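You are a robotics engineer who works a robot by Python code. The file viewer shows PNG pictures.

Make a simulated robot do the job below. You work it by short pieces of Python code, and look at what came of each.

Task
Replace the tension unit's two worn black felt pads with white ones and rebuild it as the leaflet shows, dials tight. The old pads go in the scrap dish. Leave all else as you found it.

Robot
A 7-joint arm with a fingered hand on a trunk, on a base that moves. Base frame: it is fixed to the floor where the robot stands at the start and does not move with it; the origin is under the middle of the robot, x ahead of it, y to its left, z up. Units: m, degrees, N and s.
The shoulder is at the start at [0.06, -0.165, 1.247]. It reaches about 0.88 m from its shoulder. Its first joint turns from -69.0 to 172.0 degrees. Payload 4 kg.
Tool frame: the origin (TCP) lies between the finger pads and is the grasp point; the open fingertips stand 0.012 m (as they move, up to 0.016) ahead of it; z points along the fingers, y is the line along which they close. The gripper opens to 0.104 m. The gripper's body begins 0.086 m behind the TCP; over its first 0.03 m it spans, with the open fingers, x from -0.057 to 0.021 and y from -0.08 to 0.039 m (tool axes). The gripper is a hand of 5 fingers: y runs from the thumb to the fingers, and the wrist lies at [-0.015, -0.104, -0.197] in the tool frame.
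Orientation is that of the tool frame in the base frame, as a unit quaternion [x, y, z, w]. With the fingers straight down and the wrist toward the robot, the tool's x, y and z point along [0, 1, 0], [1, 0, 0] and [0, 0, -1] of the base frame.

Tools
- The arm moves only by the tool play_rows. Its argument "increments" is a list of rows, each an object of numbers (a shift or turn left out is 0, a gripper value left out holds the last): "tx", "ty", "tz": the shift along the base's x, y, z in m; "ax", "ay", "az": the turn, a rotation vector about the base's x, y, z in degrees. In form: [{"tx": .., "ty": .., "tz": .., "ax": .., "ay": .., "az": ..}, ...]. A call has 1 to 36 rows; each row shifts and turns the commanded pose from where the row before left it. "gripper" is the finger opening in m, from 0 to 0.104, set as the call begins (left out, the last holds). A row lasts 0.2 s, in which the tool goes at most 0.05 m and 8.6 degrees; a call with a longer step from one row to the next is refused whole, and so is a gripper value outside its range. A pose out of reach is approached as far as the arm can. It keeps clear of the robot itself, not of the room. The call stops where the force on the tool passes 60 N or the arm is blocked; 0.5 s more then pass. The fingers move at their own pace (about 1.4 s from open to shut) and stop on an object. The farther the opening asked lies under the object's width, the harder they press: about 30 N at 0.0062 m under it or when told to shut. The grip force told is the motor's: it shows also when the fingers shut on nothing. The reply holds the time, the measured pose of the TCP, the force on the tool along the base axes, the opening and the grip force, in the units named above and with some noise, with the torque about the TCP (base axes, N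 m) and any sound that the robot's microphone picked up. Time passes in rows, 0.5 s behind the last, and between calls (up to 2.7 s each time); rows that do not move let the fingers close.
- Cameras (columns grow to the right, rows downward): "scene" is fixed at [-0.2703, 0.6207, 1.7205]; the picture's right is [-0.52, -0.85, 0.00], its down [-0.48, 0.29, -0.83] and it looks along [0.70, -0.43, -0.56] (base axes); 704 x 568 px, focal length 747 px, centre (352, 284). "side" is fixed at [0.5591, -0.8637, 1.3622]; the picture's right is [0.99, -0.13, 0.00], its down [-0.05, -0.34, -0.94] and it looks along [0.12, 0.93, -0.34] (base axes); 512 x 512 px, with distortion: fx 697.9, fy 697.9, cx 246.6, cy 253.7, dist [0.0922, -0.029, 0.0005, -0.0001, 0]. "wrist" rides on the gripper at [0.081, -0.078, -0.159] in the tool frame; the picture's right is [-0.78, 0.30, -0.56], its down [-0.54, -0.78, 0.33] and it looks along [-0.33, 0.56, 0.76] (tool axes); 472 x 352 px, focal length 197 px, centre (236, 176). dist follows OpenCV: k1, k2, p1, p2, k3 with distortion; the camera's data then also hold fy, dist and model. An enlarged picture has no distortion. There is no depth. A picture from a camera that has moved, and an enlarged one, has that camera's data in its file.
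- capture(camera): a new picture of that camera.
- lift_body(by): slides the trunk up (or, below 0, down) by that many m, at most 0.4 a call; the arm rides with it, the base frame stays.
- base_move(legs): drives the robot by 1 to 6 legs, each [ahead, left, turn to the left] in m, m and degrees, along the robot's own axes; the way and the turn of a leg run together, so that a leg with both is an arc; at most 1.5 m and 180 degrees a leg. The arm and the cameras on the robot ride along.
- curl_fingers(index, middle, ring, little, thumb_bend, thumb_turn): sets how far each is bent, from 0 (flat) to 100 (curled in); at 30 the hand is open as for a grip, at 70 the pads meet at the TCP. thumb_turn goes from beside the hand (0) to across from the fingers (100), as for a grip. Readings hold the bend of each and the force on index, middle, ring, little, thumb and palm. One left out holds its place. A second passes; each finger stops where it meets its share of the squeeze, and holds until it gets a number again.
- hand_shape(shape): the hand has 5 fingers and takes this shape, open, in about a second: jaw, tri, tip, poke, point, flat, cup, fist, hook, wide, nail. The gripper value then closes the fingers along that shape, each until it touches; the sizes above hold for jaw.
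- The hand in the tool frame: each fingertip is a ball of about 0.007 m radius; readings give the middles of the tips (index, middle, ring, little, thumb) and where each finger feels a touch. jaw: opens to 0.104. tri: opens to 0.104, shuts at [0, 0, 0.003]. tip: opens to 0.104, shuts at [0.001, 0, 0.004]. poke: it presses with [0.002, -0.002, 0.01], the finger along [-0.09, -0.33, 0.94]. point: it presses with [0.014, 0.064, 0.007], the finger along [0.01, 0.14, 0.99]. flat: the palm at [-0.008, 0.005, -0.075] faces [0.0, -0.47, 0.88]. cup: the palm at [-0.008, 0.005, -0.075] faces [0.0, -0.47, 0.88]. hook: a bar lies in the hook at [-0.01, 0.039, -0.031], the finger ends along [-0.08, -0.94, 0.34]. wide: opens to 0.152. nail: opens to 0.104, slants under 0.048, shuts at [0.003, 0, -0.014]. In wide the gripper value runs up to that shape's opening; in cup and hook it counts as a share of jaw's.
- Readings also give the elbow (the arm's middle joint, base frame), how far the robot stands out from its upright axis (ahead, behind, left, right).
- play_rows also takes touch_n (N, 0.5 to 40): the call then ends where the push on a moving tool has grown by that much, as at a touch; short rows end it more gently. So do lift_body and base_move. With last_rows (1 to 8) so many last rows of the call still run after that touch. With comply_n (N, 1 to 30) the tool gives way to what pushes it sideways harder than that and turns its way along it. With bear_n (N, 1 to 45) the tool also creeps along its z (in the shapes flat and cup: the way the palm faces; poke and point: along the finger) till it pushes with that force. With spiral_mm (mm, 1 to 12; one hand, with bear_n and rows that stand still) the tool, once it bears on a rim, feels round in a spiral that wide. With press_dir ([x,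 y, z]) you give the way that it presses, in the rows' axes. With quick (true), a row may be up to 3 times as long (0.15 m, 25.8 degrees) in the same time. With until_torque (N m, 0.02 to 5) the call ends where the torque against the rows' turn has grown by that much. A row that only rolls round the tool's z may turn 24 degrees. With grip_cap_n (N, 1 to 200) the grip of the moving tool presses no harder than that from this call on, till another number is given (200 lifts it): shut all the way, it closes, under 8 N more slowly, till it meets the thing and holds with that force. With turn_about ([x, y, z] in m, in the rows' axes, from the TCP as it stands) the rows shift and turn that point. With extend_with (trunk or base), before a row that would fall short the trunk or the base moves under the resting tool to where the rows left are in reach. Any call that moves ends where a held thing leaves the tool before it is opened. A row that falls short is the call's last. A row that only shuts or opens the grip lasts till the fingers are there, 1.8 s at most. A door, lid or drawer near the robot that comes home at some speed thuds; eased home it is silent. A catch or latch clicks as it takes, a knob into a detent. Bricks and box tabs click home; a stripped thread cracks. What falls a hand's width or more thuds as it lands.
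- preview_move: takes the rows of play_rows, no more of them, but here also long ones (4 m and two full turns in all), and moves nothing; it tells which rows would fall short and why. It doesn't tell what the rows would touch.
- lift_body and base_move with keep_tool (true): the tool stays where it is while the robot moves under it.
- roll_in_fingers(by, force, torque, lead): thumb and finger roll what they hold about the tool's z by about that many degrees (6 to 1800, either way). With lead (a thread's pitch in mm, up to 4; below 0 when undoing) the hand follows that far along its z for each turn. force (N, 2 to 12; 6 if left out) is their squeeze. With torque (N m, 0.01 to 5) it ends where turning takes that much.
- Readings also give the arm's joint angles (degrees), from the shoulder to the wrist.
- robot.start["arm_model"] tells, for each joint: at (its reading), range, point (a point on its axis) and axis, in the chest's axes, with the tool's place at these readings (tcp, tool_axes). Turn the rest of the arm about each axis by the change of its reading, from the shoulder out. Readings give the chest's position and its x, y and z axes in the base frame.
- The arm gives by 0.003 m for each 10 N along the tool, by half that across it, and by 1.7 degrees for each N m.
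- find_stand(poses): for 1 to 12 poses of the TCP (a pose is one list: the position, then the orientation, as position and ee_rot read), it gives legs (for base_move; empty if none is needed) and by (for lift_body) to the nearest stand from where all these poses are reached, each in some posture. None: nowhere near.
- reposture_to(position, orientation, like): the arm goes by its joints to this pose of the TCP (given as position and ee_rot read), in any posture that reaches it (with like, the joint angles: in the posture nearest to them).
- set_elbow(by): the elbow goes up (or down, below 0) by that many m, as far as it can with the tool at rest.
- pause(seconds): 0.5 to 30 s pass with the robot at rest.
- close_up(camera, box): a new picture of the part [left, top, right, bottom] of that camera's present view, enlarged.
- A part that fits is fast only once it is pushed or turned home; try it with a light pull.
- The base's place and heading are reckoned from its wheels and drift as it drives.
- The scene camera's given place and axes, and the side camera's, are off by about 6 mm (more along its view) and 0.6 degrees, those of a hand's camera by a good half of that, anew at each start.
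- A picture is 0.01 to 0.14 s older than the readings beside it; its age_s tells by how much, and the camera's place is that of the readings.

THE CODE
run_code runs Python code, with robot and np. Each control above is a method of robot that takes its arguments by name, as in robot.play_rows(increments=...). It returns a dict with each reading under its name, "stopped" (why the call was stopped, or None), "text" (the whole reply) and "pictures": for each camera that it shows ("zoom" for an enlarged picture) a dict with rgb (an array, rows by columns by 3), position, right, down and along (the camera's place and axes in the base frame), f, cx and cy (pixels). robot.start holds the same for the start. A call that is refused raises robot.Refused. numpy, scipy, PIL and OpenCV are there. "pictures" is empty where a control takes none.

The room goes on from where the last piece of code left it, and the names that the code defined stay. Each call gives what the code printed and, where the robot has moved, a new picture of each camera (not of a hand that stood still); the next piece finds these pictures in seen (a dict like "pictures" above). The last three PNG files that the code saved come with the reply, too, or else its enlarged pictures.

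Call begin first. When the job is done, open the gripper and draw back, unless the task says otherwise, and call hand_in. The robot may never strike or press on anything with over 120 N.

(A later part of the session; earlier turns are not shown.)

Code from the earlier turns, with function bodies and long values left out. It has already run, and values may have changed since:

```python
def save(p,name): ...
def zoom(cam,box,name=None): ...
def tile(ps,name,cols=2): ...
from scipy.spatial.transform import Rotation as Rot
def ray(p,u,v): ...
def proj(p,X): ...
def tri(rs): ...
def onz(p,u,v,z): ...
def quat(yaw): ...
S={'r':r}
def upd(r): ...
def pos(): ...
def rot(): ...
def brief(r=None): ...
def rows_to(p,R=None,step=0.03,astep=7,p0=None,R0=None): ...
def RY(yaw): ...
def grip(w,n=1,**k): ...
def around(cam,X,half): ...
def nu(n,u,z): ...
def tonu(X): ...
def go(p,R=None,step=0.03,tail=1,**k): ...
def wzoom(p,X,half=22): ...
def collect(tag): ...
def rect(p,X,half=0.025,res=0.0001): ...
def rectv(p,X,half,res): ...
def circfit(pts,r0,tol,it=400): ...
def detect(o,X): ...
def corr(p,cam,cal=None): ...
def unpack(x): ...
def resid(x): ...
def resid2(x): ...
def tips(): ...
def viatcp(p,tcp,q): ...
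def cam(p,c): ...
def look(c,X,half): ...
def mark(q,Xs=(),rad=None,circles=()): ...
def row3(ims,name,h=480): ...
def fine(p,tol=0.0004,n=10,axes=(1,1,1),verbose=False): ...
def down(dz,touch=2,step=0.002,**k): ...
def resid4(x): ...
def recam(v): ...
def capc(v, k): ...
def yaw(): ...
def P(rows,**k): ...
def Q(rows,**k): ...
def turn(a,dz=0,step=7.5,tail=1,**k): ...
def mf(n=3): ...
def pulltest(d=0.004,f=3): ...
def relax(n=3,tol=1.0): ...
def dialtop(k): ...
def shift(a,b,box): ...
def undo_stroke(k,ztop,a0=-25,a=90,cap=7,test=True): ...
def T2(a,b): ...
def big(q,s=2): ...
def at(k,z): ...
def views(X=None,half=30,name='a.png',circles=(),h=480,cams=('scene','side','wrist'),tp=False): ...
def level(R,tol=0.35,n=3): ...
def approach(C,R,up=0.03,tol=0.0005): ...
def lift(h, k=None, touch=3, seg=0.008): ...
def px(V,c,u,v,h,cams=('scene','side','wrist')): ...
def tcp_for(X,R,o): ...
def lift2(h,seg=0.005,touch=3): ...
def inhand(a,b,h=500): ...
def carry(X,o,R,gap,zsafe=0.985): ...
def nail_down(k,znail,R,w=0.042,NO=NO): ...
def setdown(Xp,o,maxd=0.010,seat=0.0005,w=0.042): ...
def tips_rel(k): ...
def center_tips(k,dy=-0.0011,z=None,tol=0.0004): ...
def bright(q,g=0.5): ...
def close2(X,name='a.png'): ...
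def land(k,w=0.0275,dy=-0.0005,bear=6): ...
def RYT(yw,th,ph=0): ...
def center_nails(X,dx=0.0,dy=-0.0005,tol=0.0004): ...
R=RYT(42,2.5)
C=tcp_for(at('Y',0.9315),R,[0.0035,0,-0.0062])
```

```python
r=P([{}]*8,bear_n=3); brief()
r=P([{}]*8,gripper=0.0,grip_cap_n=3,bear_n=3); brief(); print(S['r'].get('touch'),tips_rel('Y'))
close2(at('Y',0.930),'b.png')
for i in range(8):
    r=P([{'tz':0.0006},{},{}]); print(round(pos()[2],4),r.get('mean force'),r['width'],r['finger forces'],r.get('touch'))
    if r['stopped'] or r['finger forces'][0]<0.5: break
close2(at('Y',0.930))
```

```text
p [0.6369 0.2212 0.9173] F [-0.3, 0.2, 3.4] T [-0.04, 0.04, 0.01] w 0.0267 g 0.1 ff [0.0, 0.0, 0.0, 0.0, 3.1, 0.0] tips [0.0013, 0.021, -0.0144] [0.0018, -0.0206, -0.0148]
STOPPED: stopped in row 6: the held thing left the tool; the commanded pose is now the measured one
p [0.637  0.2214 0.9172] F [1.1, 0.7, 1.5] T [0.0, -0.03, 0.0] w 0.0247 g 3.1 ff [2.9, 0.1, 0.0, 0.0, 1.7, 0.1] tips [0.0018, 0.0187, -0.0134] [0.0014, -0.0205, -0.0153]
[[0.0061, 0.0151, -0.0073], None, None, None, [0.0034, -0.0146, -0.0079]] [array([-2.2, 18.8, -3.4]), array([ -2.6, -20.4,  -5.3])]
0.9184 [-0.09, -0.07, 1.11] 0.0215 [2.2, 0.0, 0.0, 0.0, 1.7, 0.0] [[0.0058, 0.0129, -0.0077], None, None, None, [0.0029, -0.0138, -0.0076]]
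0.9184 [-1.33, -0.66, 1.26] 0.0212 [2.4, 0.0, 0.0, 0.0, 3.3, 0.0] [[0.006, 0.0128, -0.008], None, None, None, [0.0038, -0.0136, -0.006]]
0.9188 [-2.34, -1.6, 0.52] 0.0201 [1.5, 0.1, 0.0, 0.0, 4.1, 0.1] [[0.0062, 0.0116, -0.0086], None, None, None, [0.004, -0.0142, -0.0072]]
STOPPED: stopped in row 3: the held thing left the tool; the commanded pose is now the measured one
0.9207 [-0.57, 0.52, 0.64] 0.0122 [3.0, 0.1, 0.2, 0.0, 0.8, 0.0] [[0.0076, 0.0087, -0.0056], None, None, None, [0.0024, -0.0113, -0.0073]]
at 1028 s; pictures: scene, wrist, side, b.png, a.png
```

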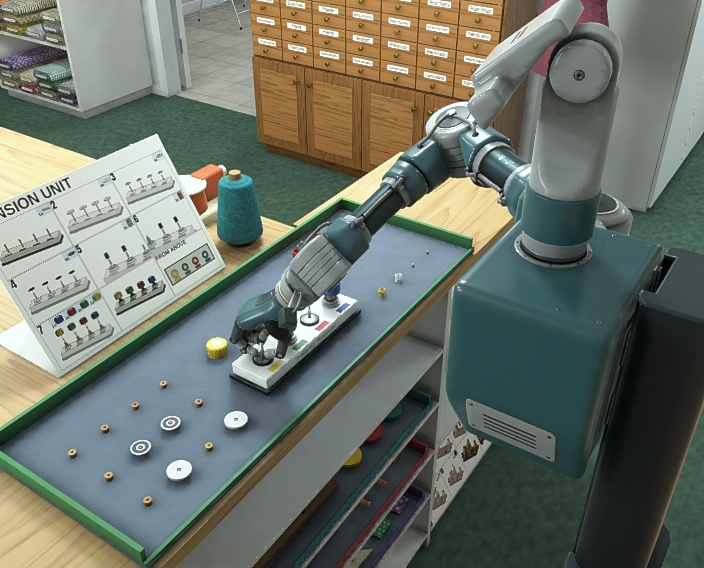

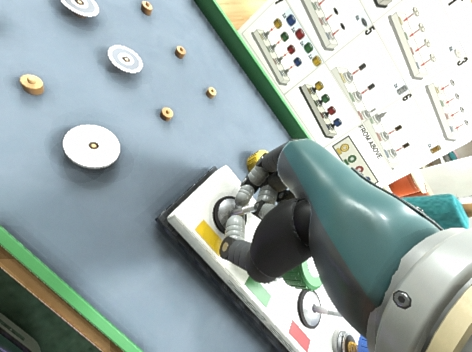

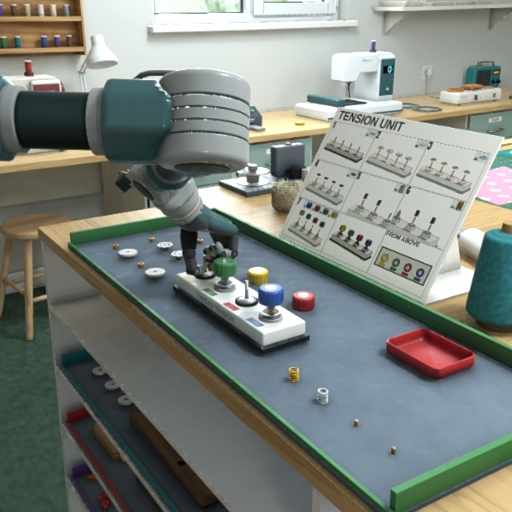

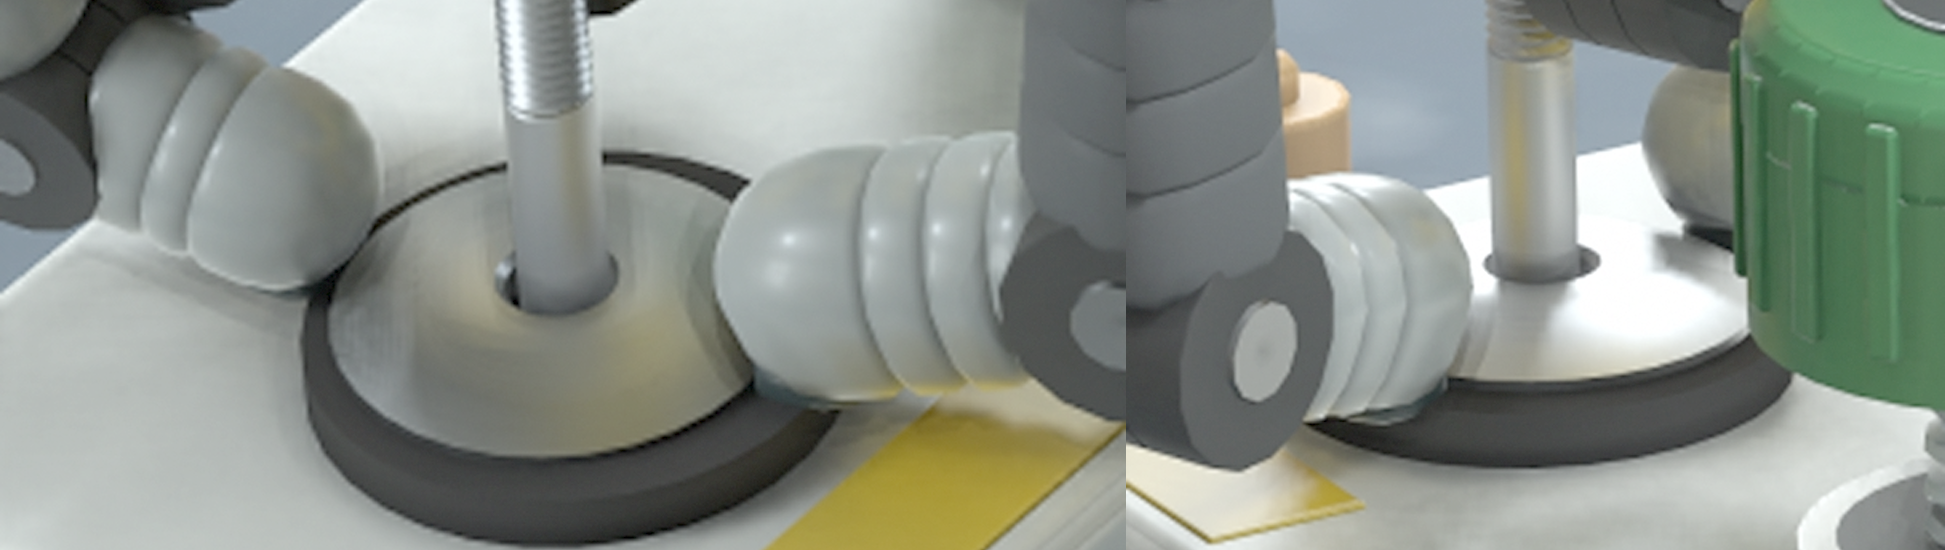

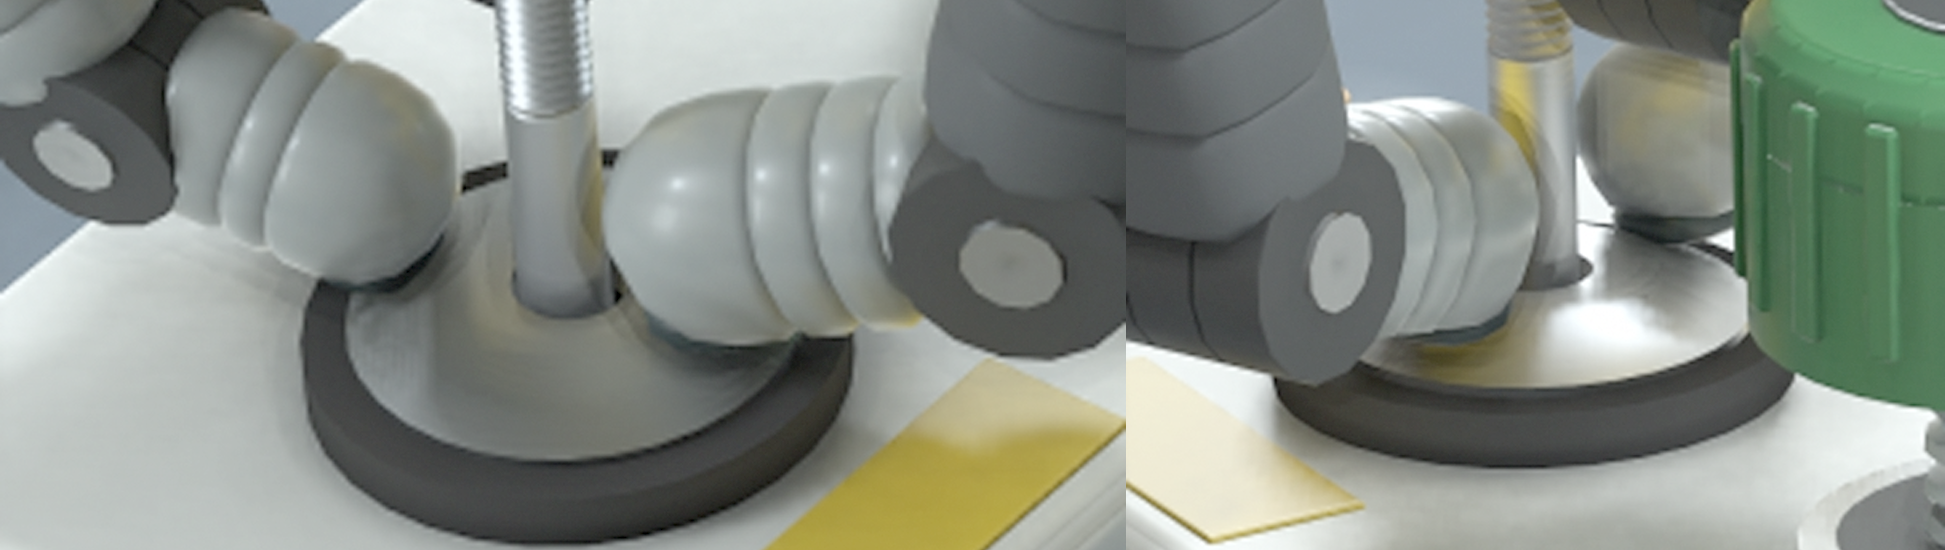

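```python
P([{'tz':0.001}]*3); grip(0.030,2)
R=RYT(42,1.0)
C=tcp_for(at('Y',0.9315),R,[0.0025,0,-0.0062]); go(C,R,step=0.002); level(R); grip(0.0265,2)
center_nails(at('Y',0),dx=0.0004,dy=-0.0005); print(tips_rel('Y'),mf())
r=Q([{'tz':-0.0005}]*20,touch_n=1.5); r=P([{}]*8,bear_n=7); brief(); print(S['r'].get('touch'),tips_rel('Y'))
close2(at('Y',0.930),'c.png')
r=P([{}]*10,gripper=0.0,grip_cap_n=5,bear_n=7); brief(); print(S['r'].get('touch'),tips_rel('Y'))
close2(at('Y',0.930),'b.png')
for i in range(12):
    r=P([{'tz':0.0006},{},{}]); print(round(pos()[2],4),r.get('mean force'),r['width'],r['finger forces'],r.get('touch'))
    if r['stopped'] or r['finger forces'][0]<0.5 or r['width']<0.021: break
close2(at('Y',0.930))
```

```text
[array([ -0.1,  21.2, -11.3]), array([ -0.8, -21.4, -12.4])] [-0.13  0.25 -0.2 ]
p [0.6357 0.2246 0.9171] F [0.0, 3.1, 6.5] T [0.05, -0.05, -0.02] w 0.0258 g 0.1 ff [5.8, 0.1, 0.0, 0.0, 1.0, 0.0] tips [0.002, 0.0207, -0.0132] [0.0015, -0.021, -0.0153]
[[0.0007, 0.0154, -0.0069], None, None, None, [-0.0023, -0.0175, -0.0075]] [array([ 1. , 22. , -3.3]), array([  0.5, -19.7,  -5.4])]
p [0.6356 0.2237 0.9182] F [-1.1, -1.5, 8.5] T [0.04, -0.01, 0.01] w 0.0204 g 5.3 ff [7.2, 0.1, 0.1, 0.1, 7.3, 0.0] tips [0.0031, 0.0162, -0.0153] [0.0025, -0.0186, -0.0146]
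[[0.0048, 0.0104, -0.0093], None, None, None, [0.0001, -0.0128, -0.0066]] [array([ 1.5, 16.8, -6.5]), array([  0.9, -18. ,  -5.8])]
0.9181 [-0.16, -1.45, 6.64] 0.0204 [8.1, 0.0, 0.0, 0.0, 7.0, 0.0] [[0.0068, 0.0101, -0.0106], None, None, None, [0.0025, -0.013, -0.0076]]
at 1047 s; pictures: scene, wrist, side, c.png, b.png, a.png
```

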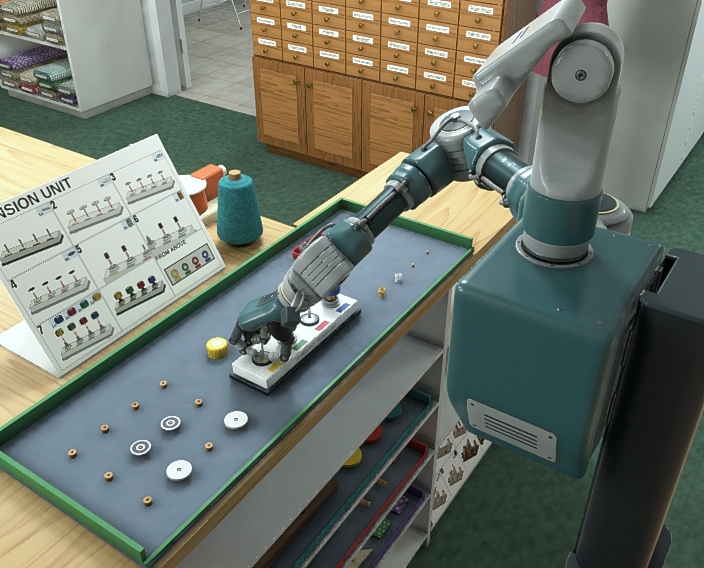

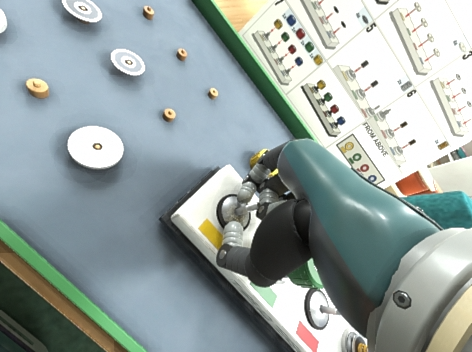

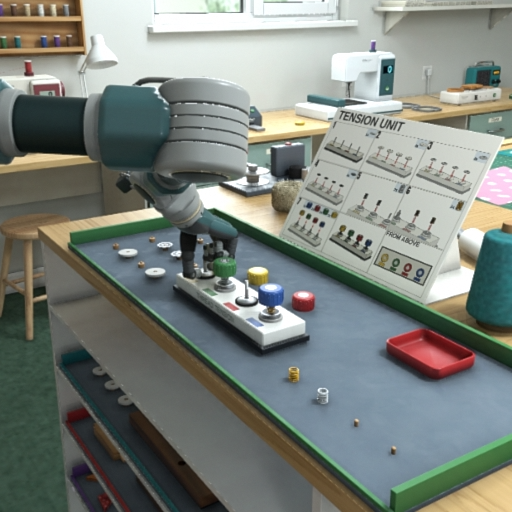

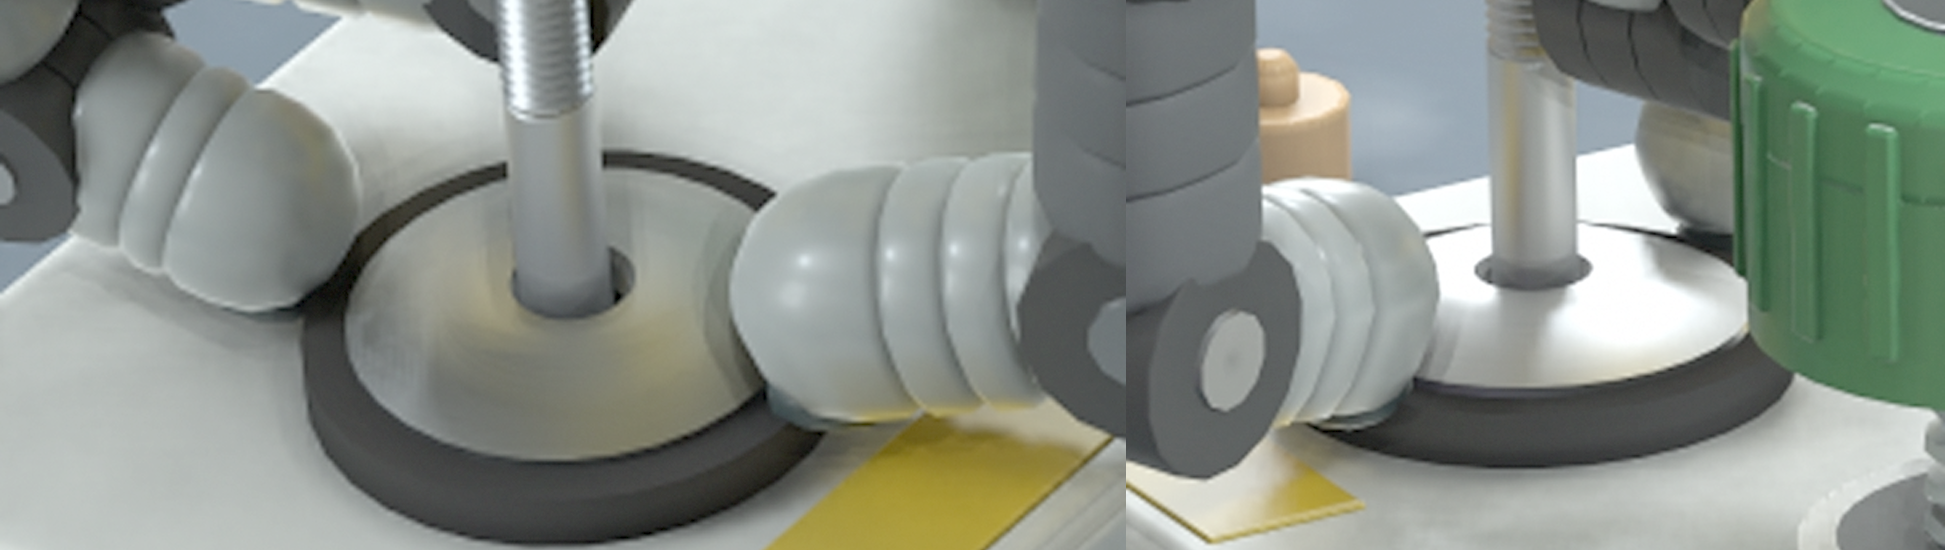

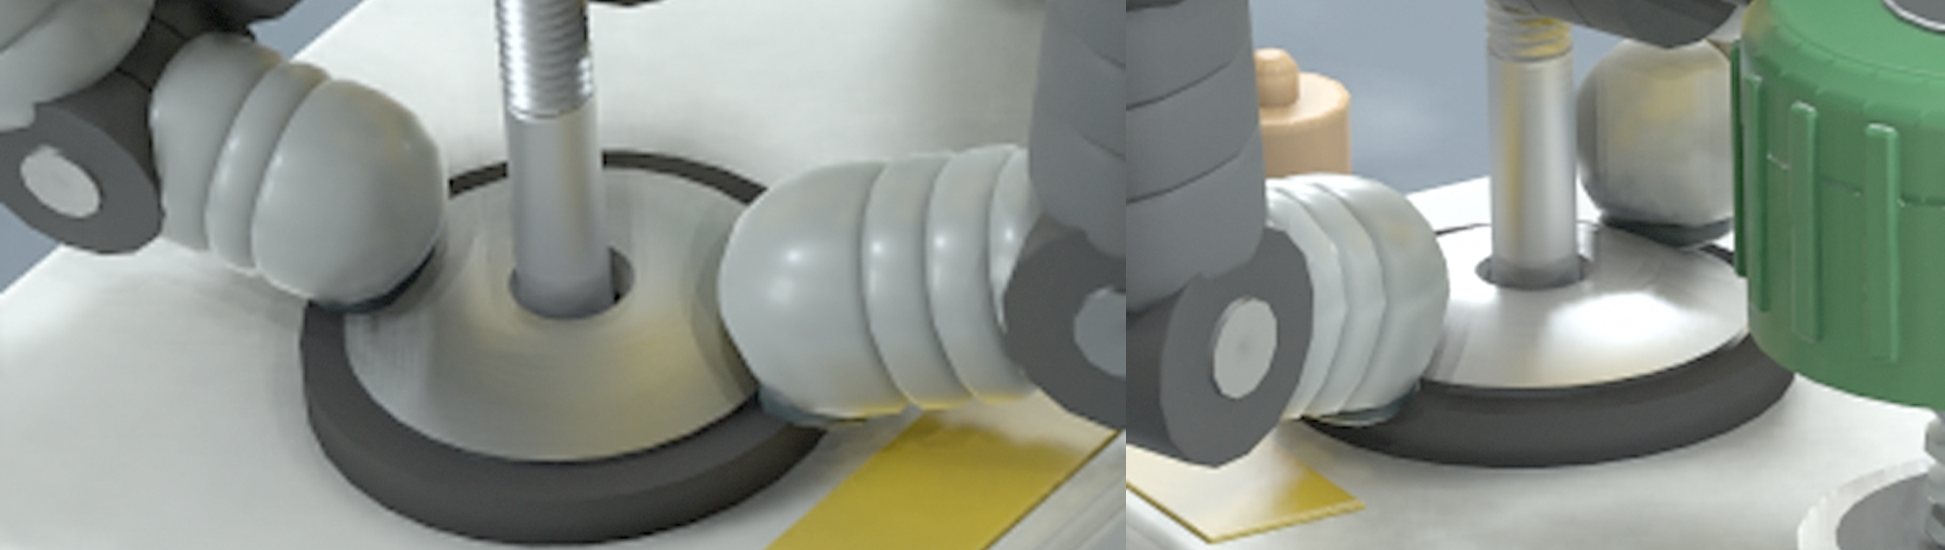

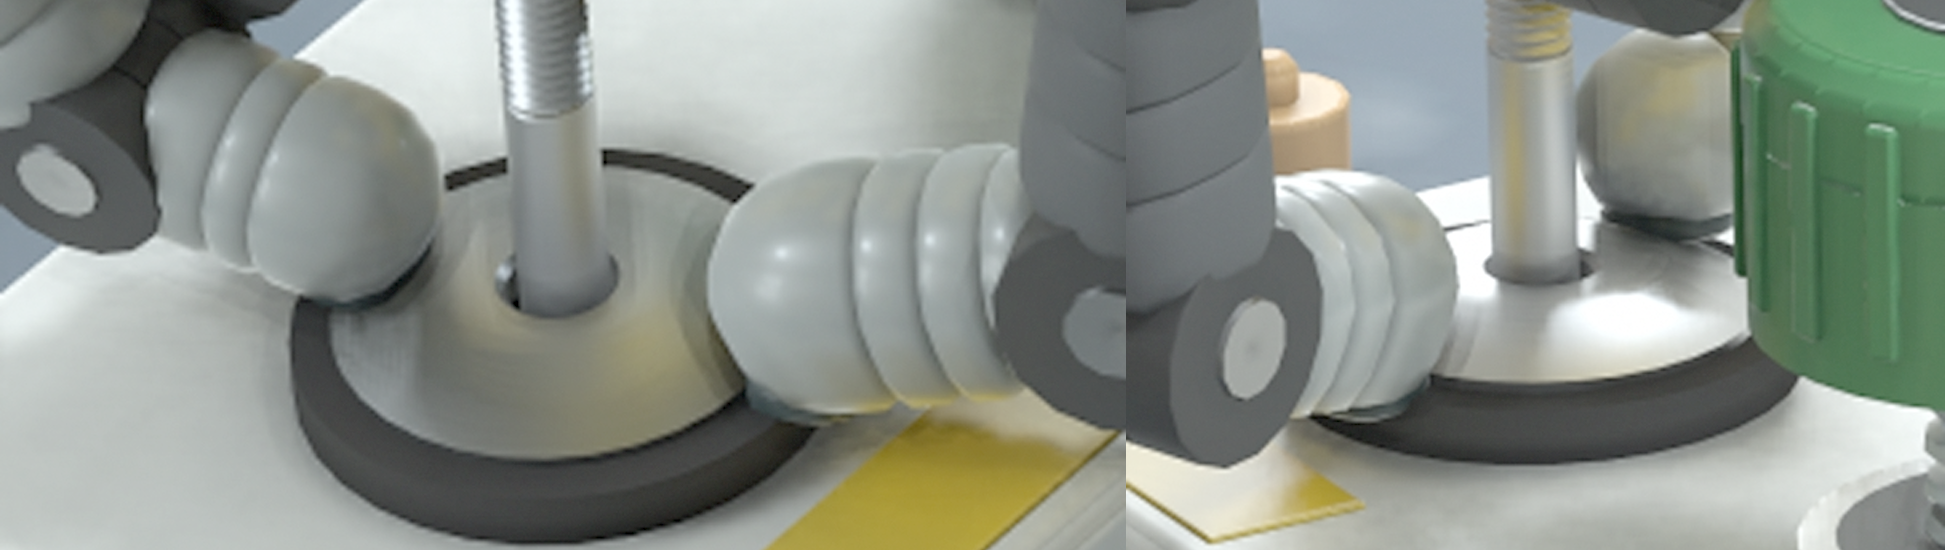

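```python
grip(0.030,2); P([{'tz':0.001}]*7+[{}]); grip(0.046,2)
R=RYT(45,0)
C=tcp_for(at('Y',0.9315),R,[0.0025,0,-0.0062]); go(C,R,step=0.002); level(R)
center_nails(at('Y',0),dx=0.0012,dy=-0.0003); print(tips_rel('Y'),mf())
r=Q([{'tz':-0.001}]*14,touch_n=1.5); r=P([{}]*6,bear_n=3); brief(); print(S['r'].get('touch'),tips_rel('Y'))
V=views(at('Y',0.935),half=34,h=500,name='b.png')
```

```text
[array([ -1. ,  30.6, -12.2]), array([ -1.1, -30.9, -13. ])] [ 0.05  0.04 -0.03]
p [0.6361 0.2231 0.9135] F [-1.0, -0.4, 3.9] T [0.03, -0.02, 0.01] w 0.0462 g 0.0 ff [2.2, 0.0, 0.0, 0.0, 1.2, 0.0] tips [0.0014, 0.0298, -0.0138] [0.0013, -0.0317, -0.0146]
[[0.0041, 0.027, -0.0061], None, None, None, [-0.0025, -0.0256, -0.0057]] [array([-1.1, 30.3, -0.3]), array([ -1.2, -31.2,  -1.1])]
at 1063 s; pictures: scene, wrist, side, b.png
```

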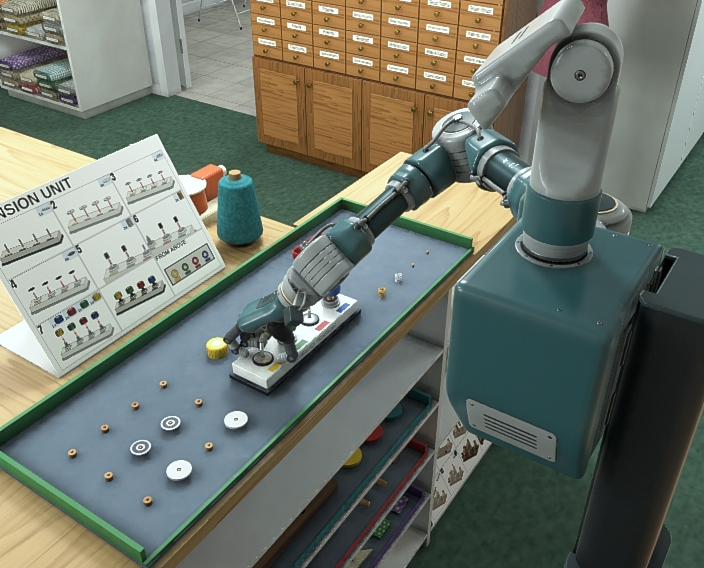

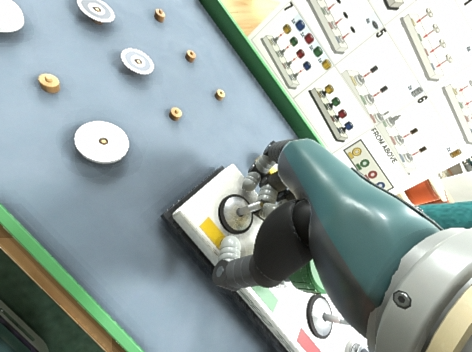

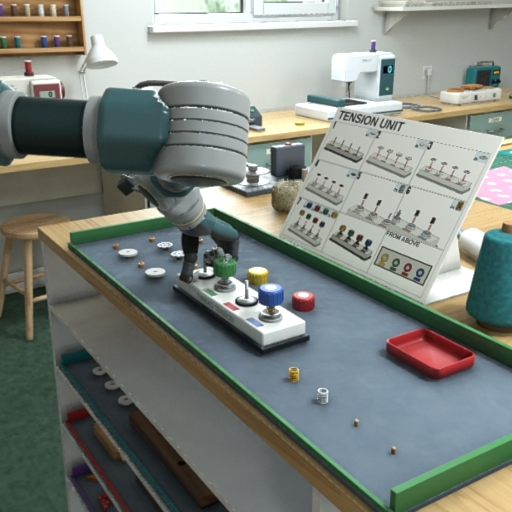

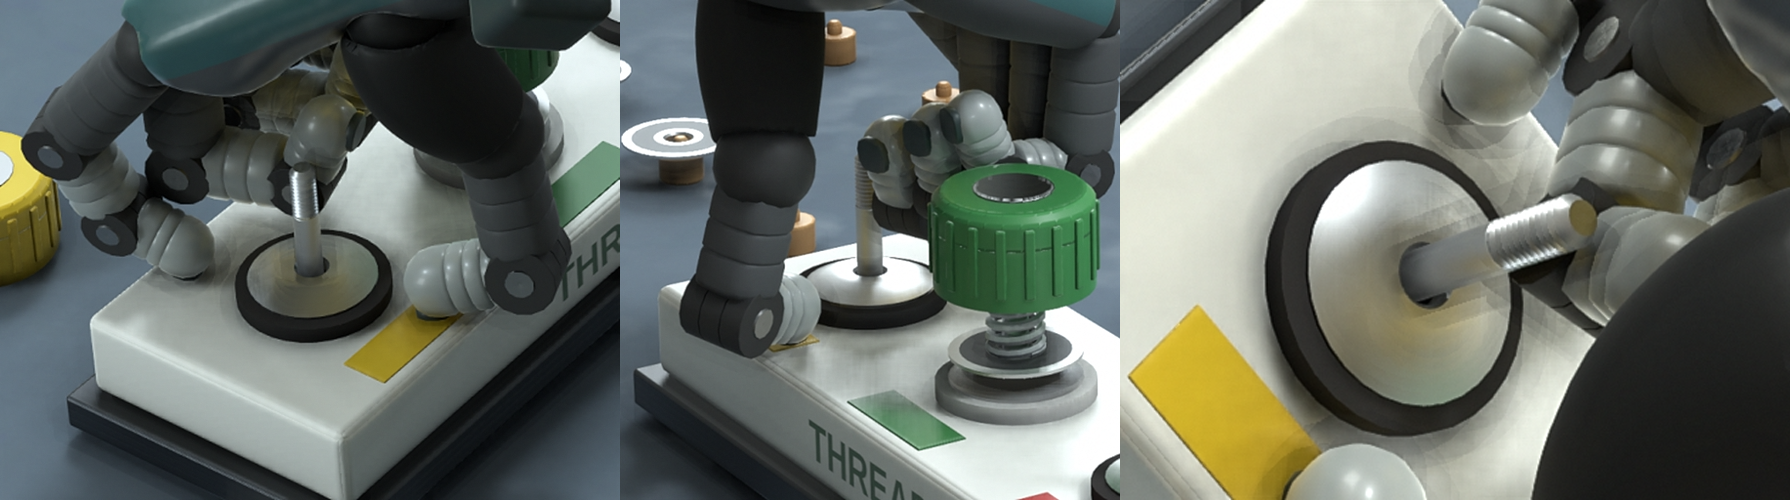

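```python
r=P([{}]*10,gripper=0.0,grip_cap_n=5,bear_n=3); brief(); print(S['r'].get('touch'),tips_rel('Y'))
close2(at('Y',0.928),'b.png')
for i in range(8):
    r=P([{'tz':0.001},{},{}]); print(round(pos()[2],4),r.get('mean force'),r['width'],r['finger forces'],r.get('touch'))
    if r['stopped'] or r['finger forces'][0]<0.5 : break
close2(at('Y',0.930))
```

```text
p [0.6366 0.2227 0.9147] F [1.0, -0.1, 1.5] T [0.02, -0.03, -0.05] w 0.0282 g 5.2 ff [6.4, 0.0, 0.1, 0.0, 5.1, 0.0] tips [0.0022, 0.0208, -0.0129] [0.0024, -0.0228, -0.0152]
[[0.0005, 0.0164, -0.0082], None, None, None, [0.0044, -0.0179, -0.0103]] [array([-1. , 21.3, -0.6]), array([ -0.8, -22.3,  -2.9])]
0.9148 [1.25, 0.4, 1.79] 0.0282 [6.2, 0.0, 0.0, 0.1, 4.0, 0.0] [[-0.0001, 0.016, -0.0072], None, None, None, [0.004, -0.0177, -0.0104]]
0.9152 [1.42, 0.12, 0.65] 0.0279 [4.7, 0.0, 0.1, 0.0, 3.7, 0.0] [[-0.0007, 0.0165, -0.0074], None, None, None, [0.0049, -0.0179, -0.0088]]
0.9168 [2.05, 0.57, -0.4] 0.0274 [4.9, 0.0, 0.0, 0.0, 2.4, 0.0] [[-0.0007, 0.0162, -0.0081], None, None, None, [-0.0005, -0.0171, -0.0072]]
0.9159 [1.22, 0.61, -0.52] 0.0281 [4.6, 0.0, 0.1, 0.0, 4.3, 0.0] [[-0.0016, 0.0158, -0.0083], None, None, None, [-0.0009, -0.0172, -0.0071]]
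0.9187 [0.01, 0.24, -0.27] 0.0281 [4.7, 0.1, 0.0, 0.0, 4.3, 0.0] [[-0.0022, 0.0158, -0.0076], None, None, None, [-0.0009, -0.0168, -0.0066]]
0.919 [1.57, 1.2, 0.0] 0.0281 [5.0, 0.0, 0.0, 0.0, 3.3, 0.0] [[-0.0015, 0.0161, -0.0075], None, None, None, [-0.0021, -0.0171, -0.0077]]
0.9195 [0.03, 0.84, -0.52] 0.0278 [4.8, 0.0, 0.1, 0.1, 4.2, 0.1] [[-0.0019, 0.0164, -0.0079], None, None, None, [-0.001, -0.017, -0.0072]]
0.9207 [-0.05, 0.25, 0.64] 0.0278 [4.6, 0.1, 0.1, 0.0, 4.5, 0.1] [[-0.0013, 0.0161, -0.0079], None, None, None, [-0.001, -0.0171, -0.0073]]
at 1071 s; pictures: scene, wrist, side, b.png, a.png
```

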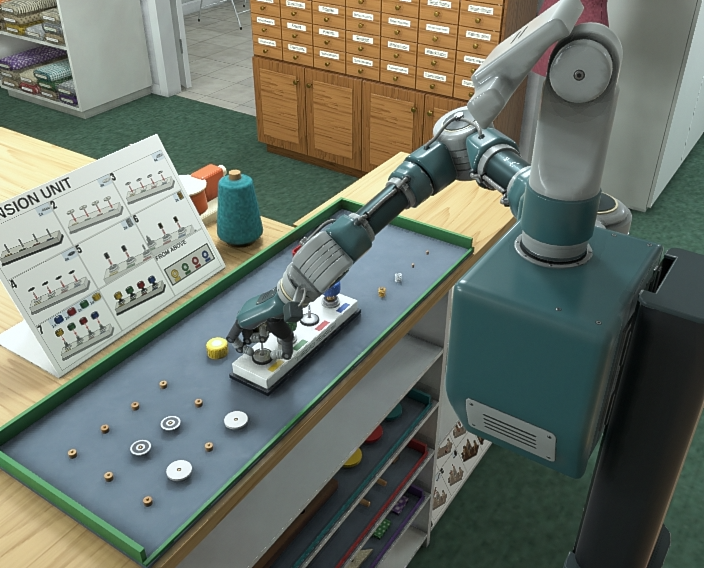

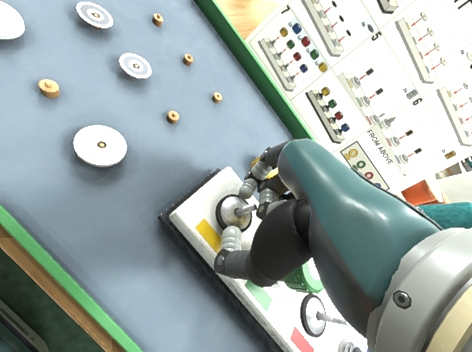

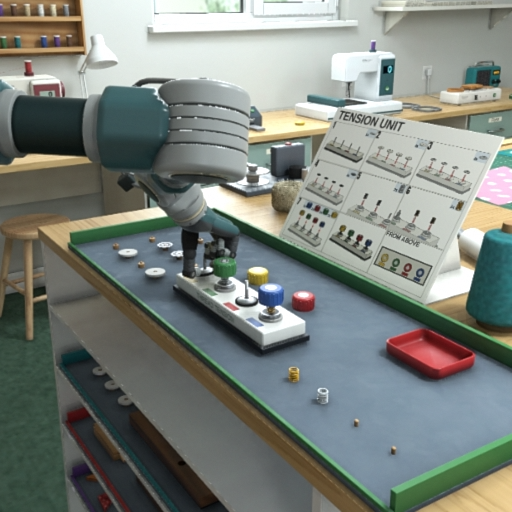

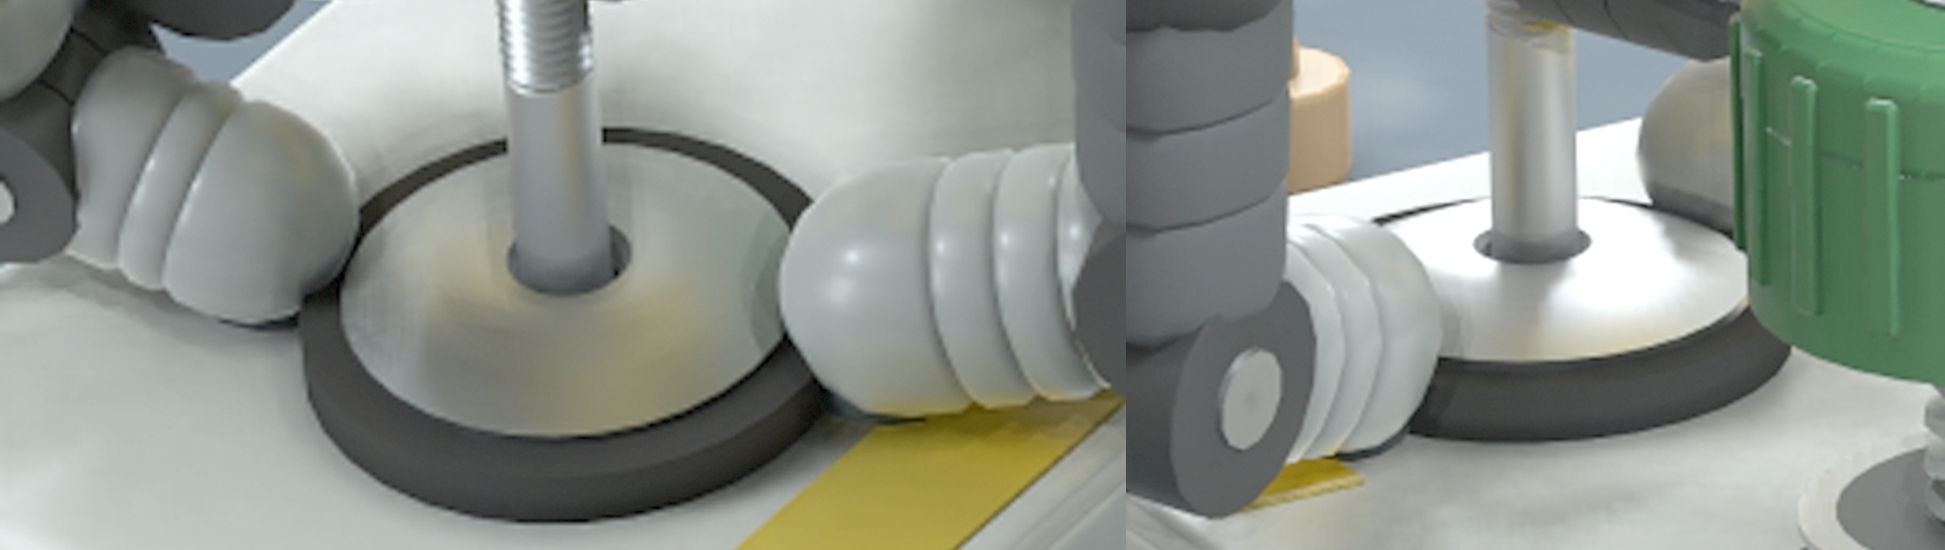

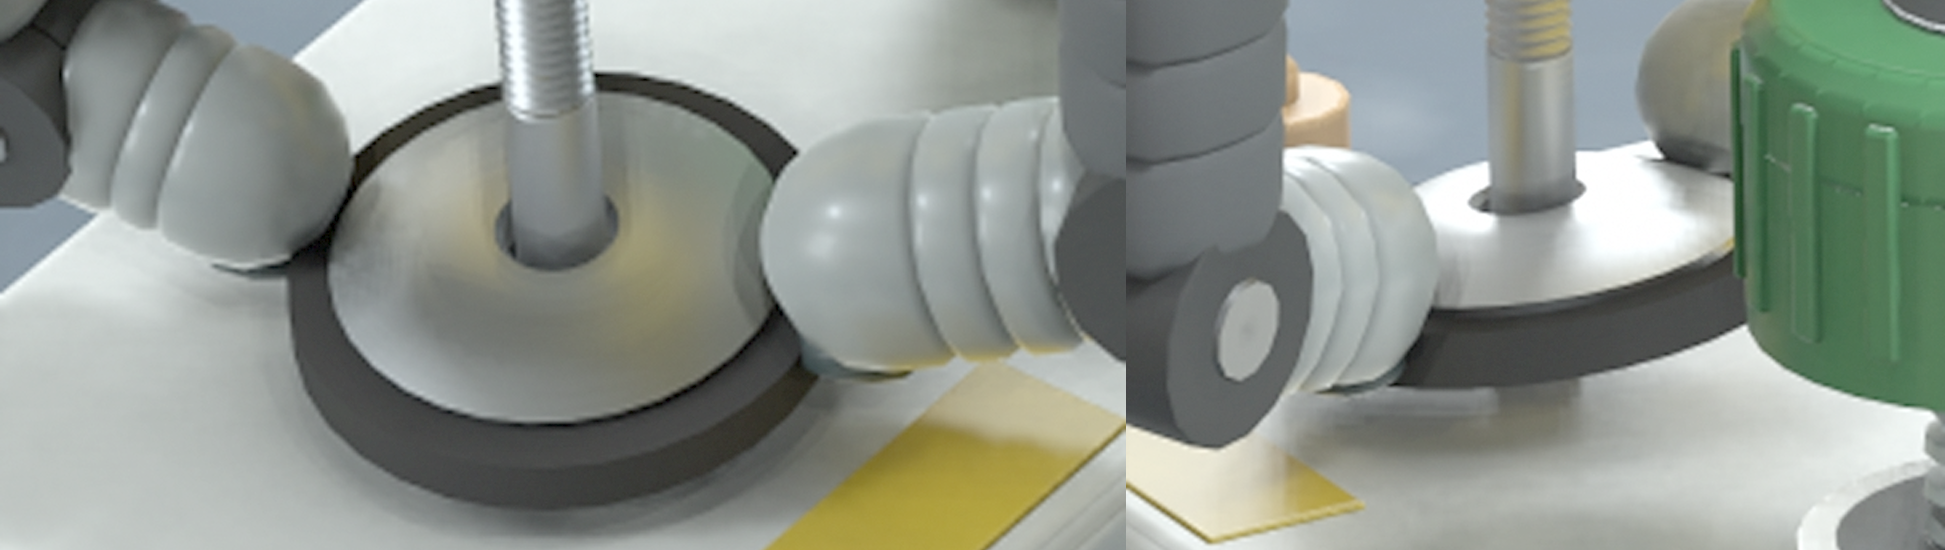

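```python
P([{'tz':0.001}]*3+[{}]); print(mf()); close2(at('Y',0.934),'b.png')
ax=rot().apply([0,1,0]); piv=rot().apply([0.003,0,-0.009])
rows=[{'ax':ax[0]*1.0,'ay':ax[1]*1.0,'az':0}]*6+[{}]
r=P(rows,turn_about=list(piv)); print(mf()); brief(); print(S['r'].get('touch'), rot().apply([1,0,0]))
upd(robot.pause(seconds=3))
close2(at('Y',0.934))
```

```text
[ 1.01 -0.44 -0.48]
[ 1.4  -1.35  0.6 ]
p [0.6353 0.2246 0.9247] F [1.9, -1.6, 0.9] T [0.02, 0.01, -0.03] w 0.0278 g 5.0 ff [4.9, 0.0, 0.1, 0.0, 5.0, 0.0] tips [0.0024, 0.0212, -0.0138] [0.0024, -0.0228, -0.0152]
[[-0.0027, 0.0156, -0.0076], None, None, None, [-0.0007, -0.0168, -0.0067]] [-0.7015  0.7044  0.1083]
at 1078 s; pictures: scene, wrist, side, b.png, a.png
```

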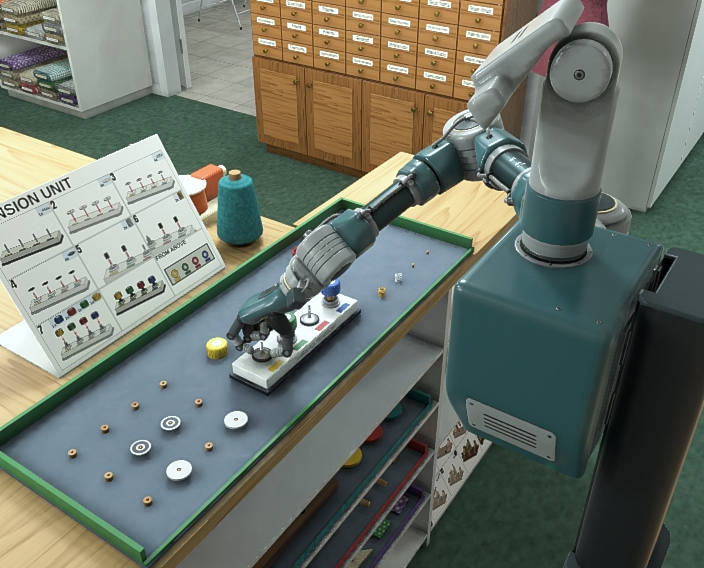

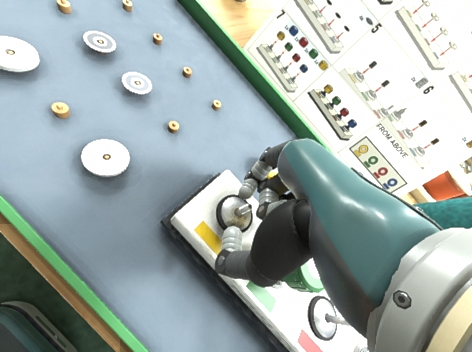

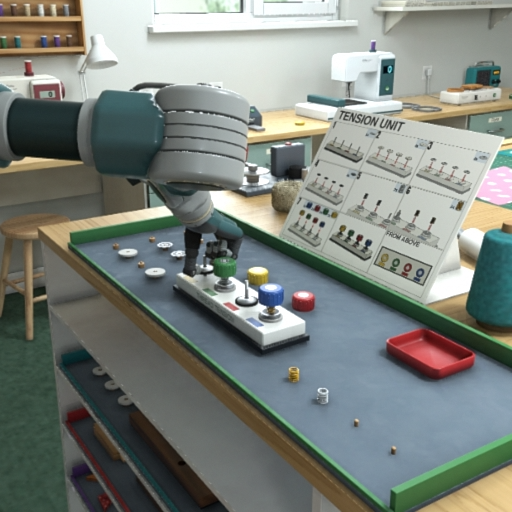

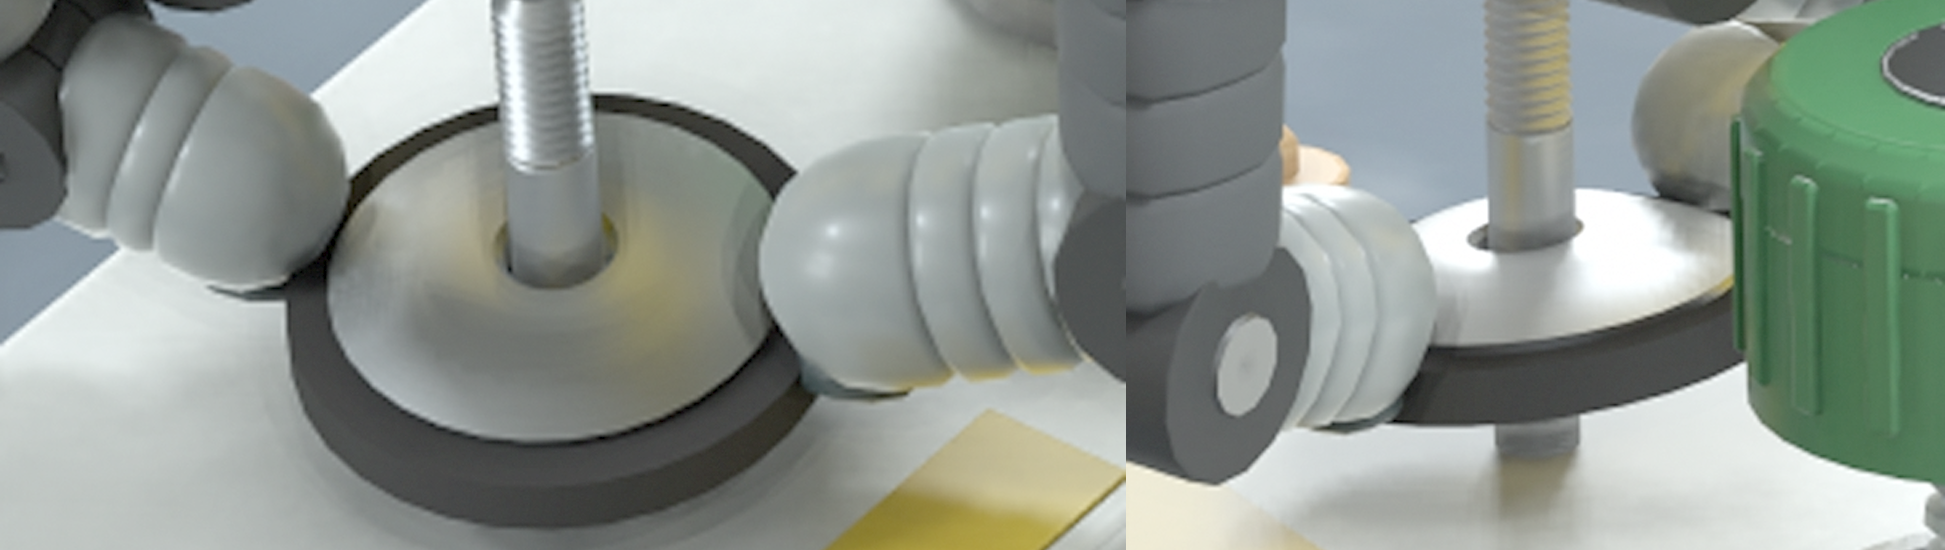

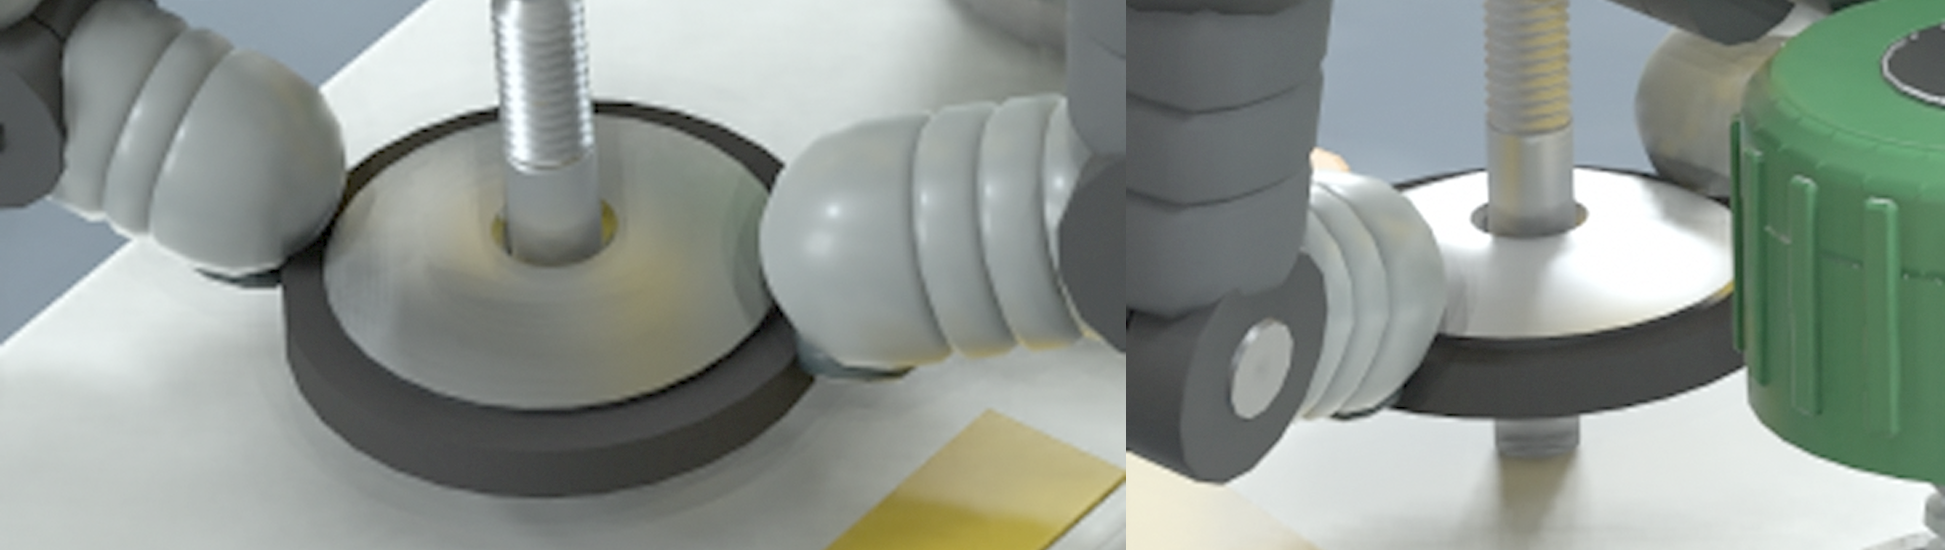

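```python
print(relax(3,0.6))
print(lift2(0.018,seg=0.003)); print(relax(3,0.5)); upd(robot.pause(seconds=3)); brief(); print(S['r'].get('touch'))
close2(at('Y',pos()[2]+0.012))
```

```text
[ 0.99 -0.38 -0.79]
0.9259 [ 0.4 -0.7  0. ] | 0.9281 [-0.1  0.   0.3] | 0.9312 [-0.1 -0.4 -0.1] | 0.9334 [-0.1 -0.2 -0.4] | 0.9371 [-0.5 -0.2  0.4] | 0.9392 [0.2 0.1 0.1] | 0.9427 [0.4 0.2 0.1] | True
[ 0.11  0.32 -0.14]
p [0.6348 0.223  0.9453] F [0.6, -0.3, -0.2] T [-0.02, 0.02, 0.01] w 0.0269 g 5.5 ff [4.0, 0.1, 0.0, 0.0, 3.9, 0.0] tips [0.0038, 0.0202, -0.0122] [0.0017, -0.0238, -0.0142]
[[-0.002, 0.0158, -0.0084], None, None, None, [0.0012, -0.0179, -0.0062]]
at 1100 s; pictures: scene, wrist, side, a.png
```

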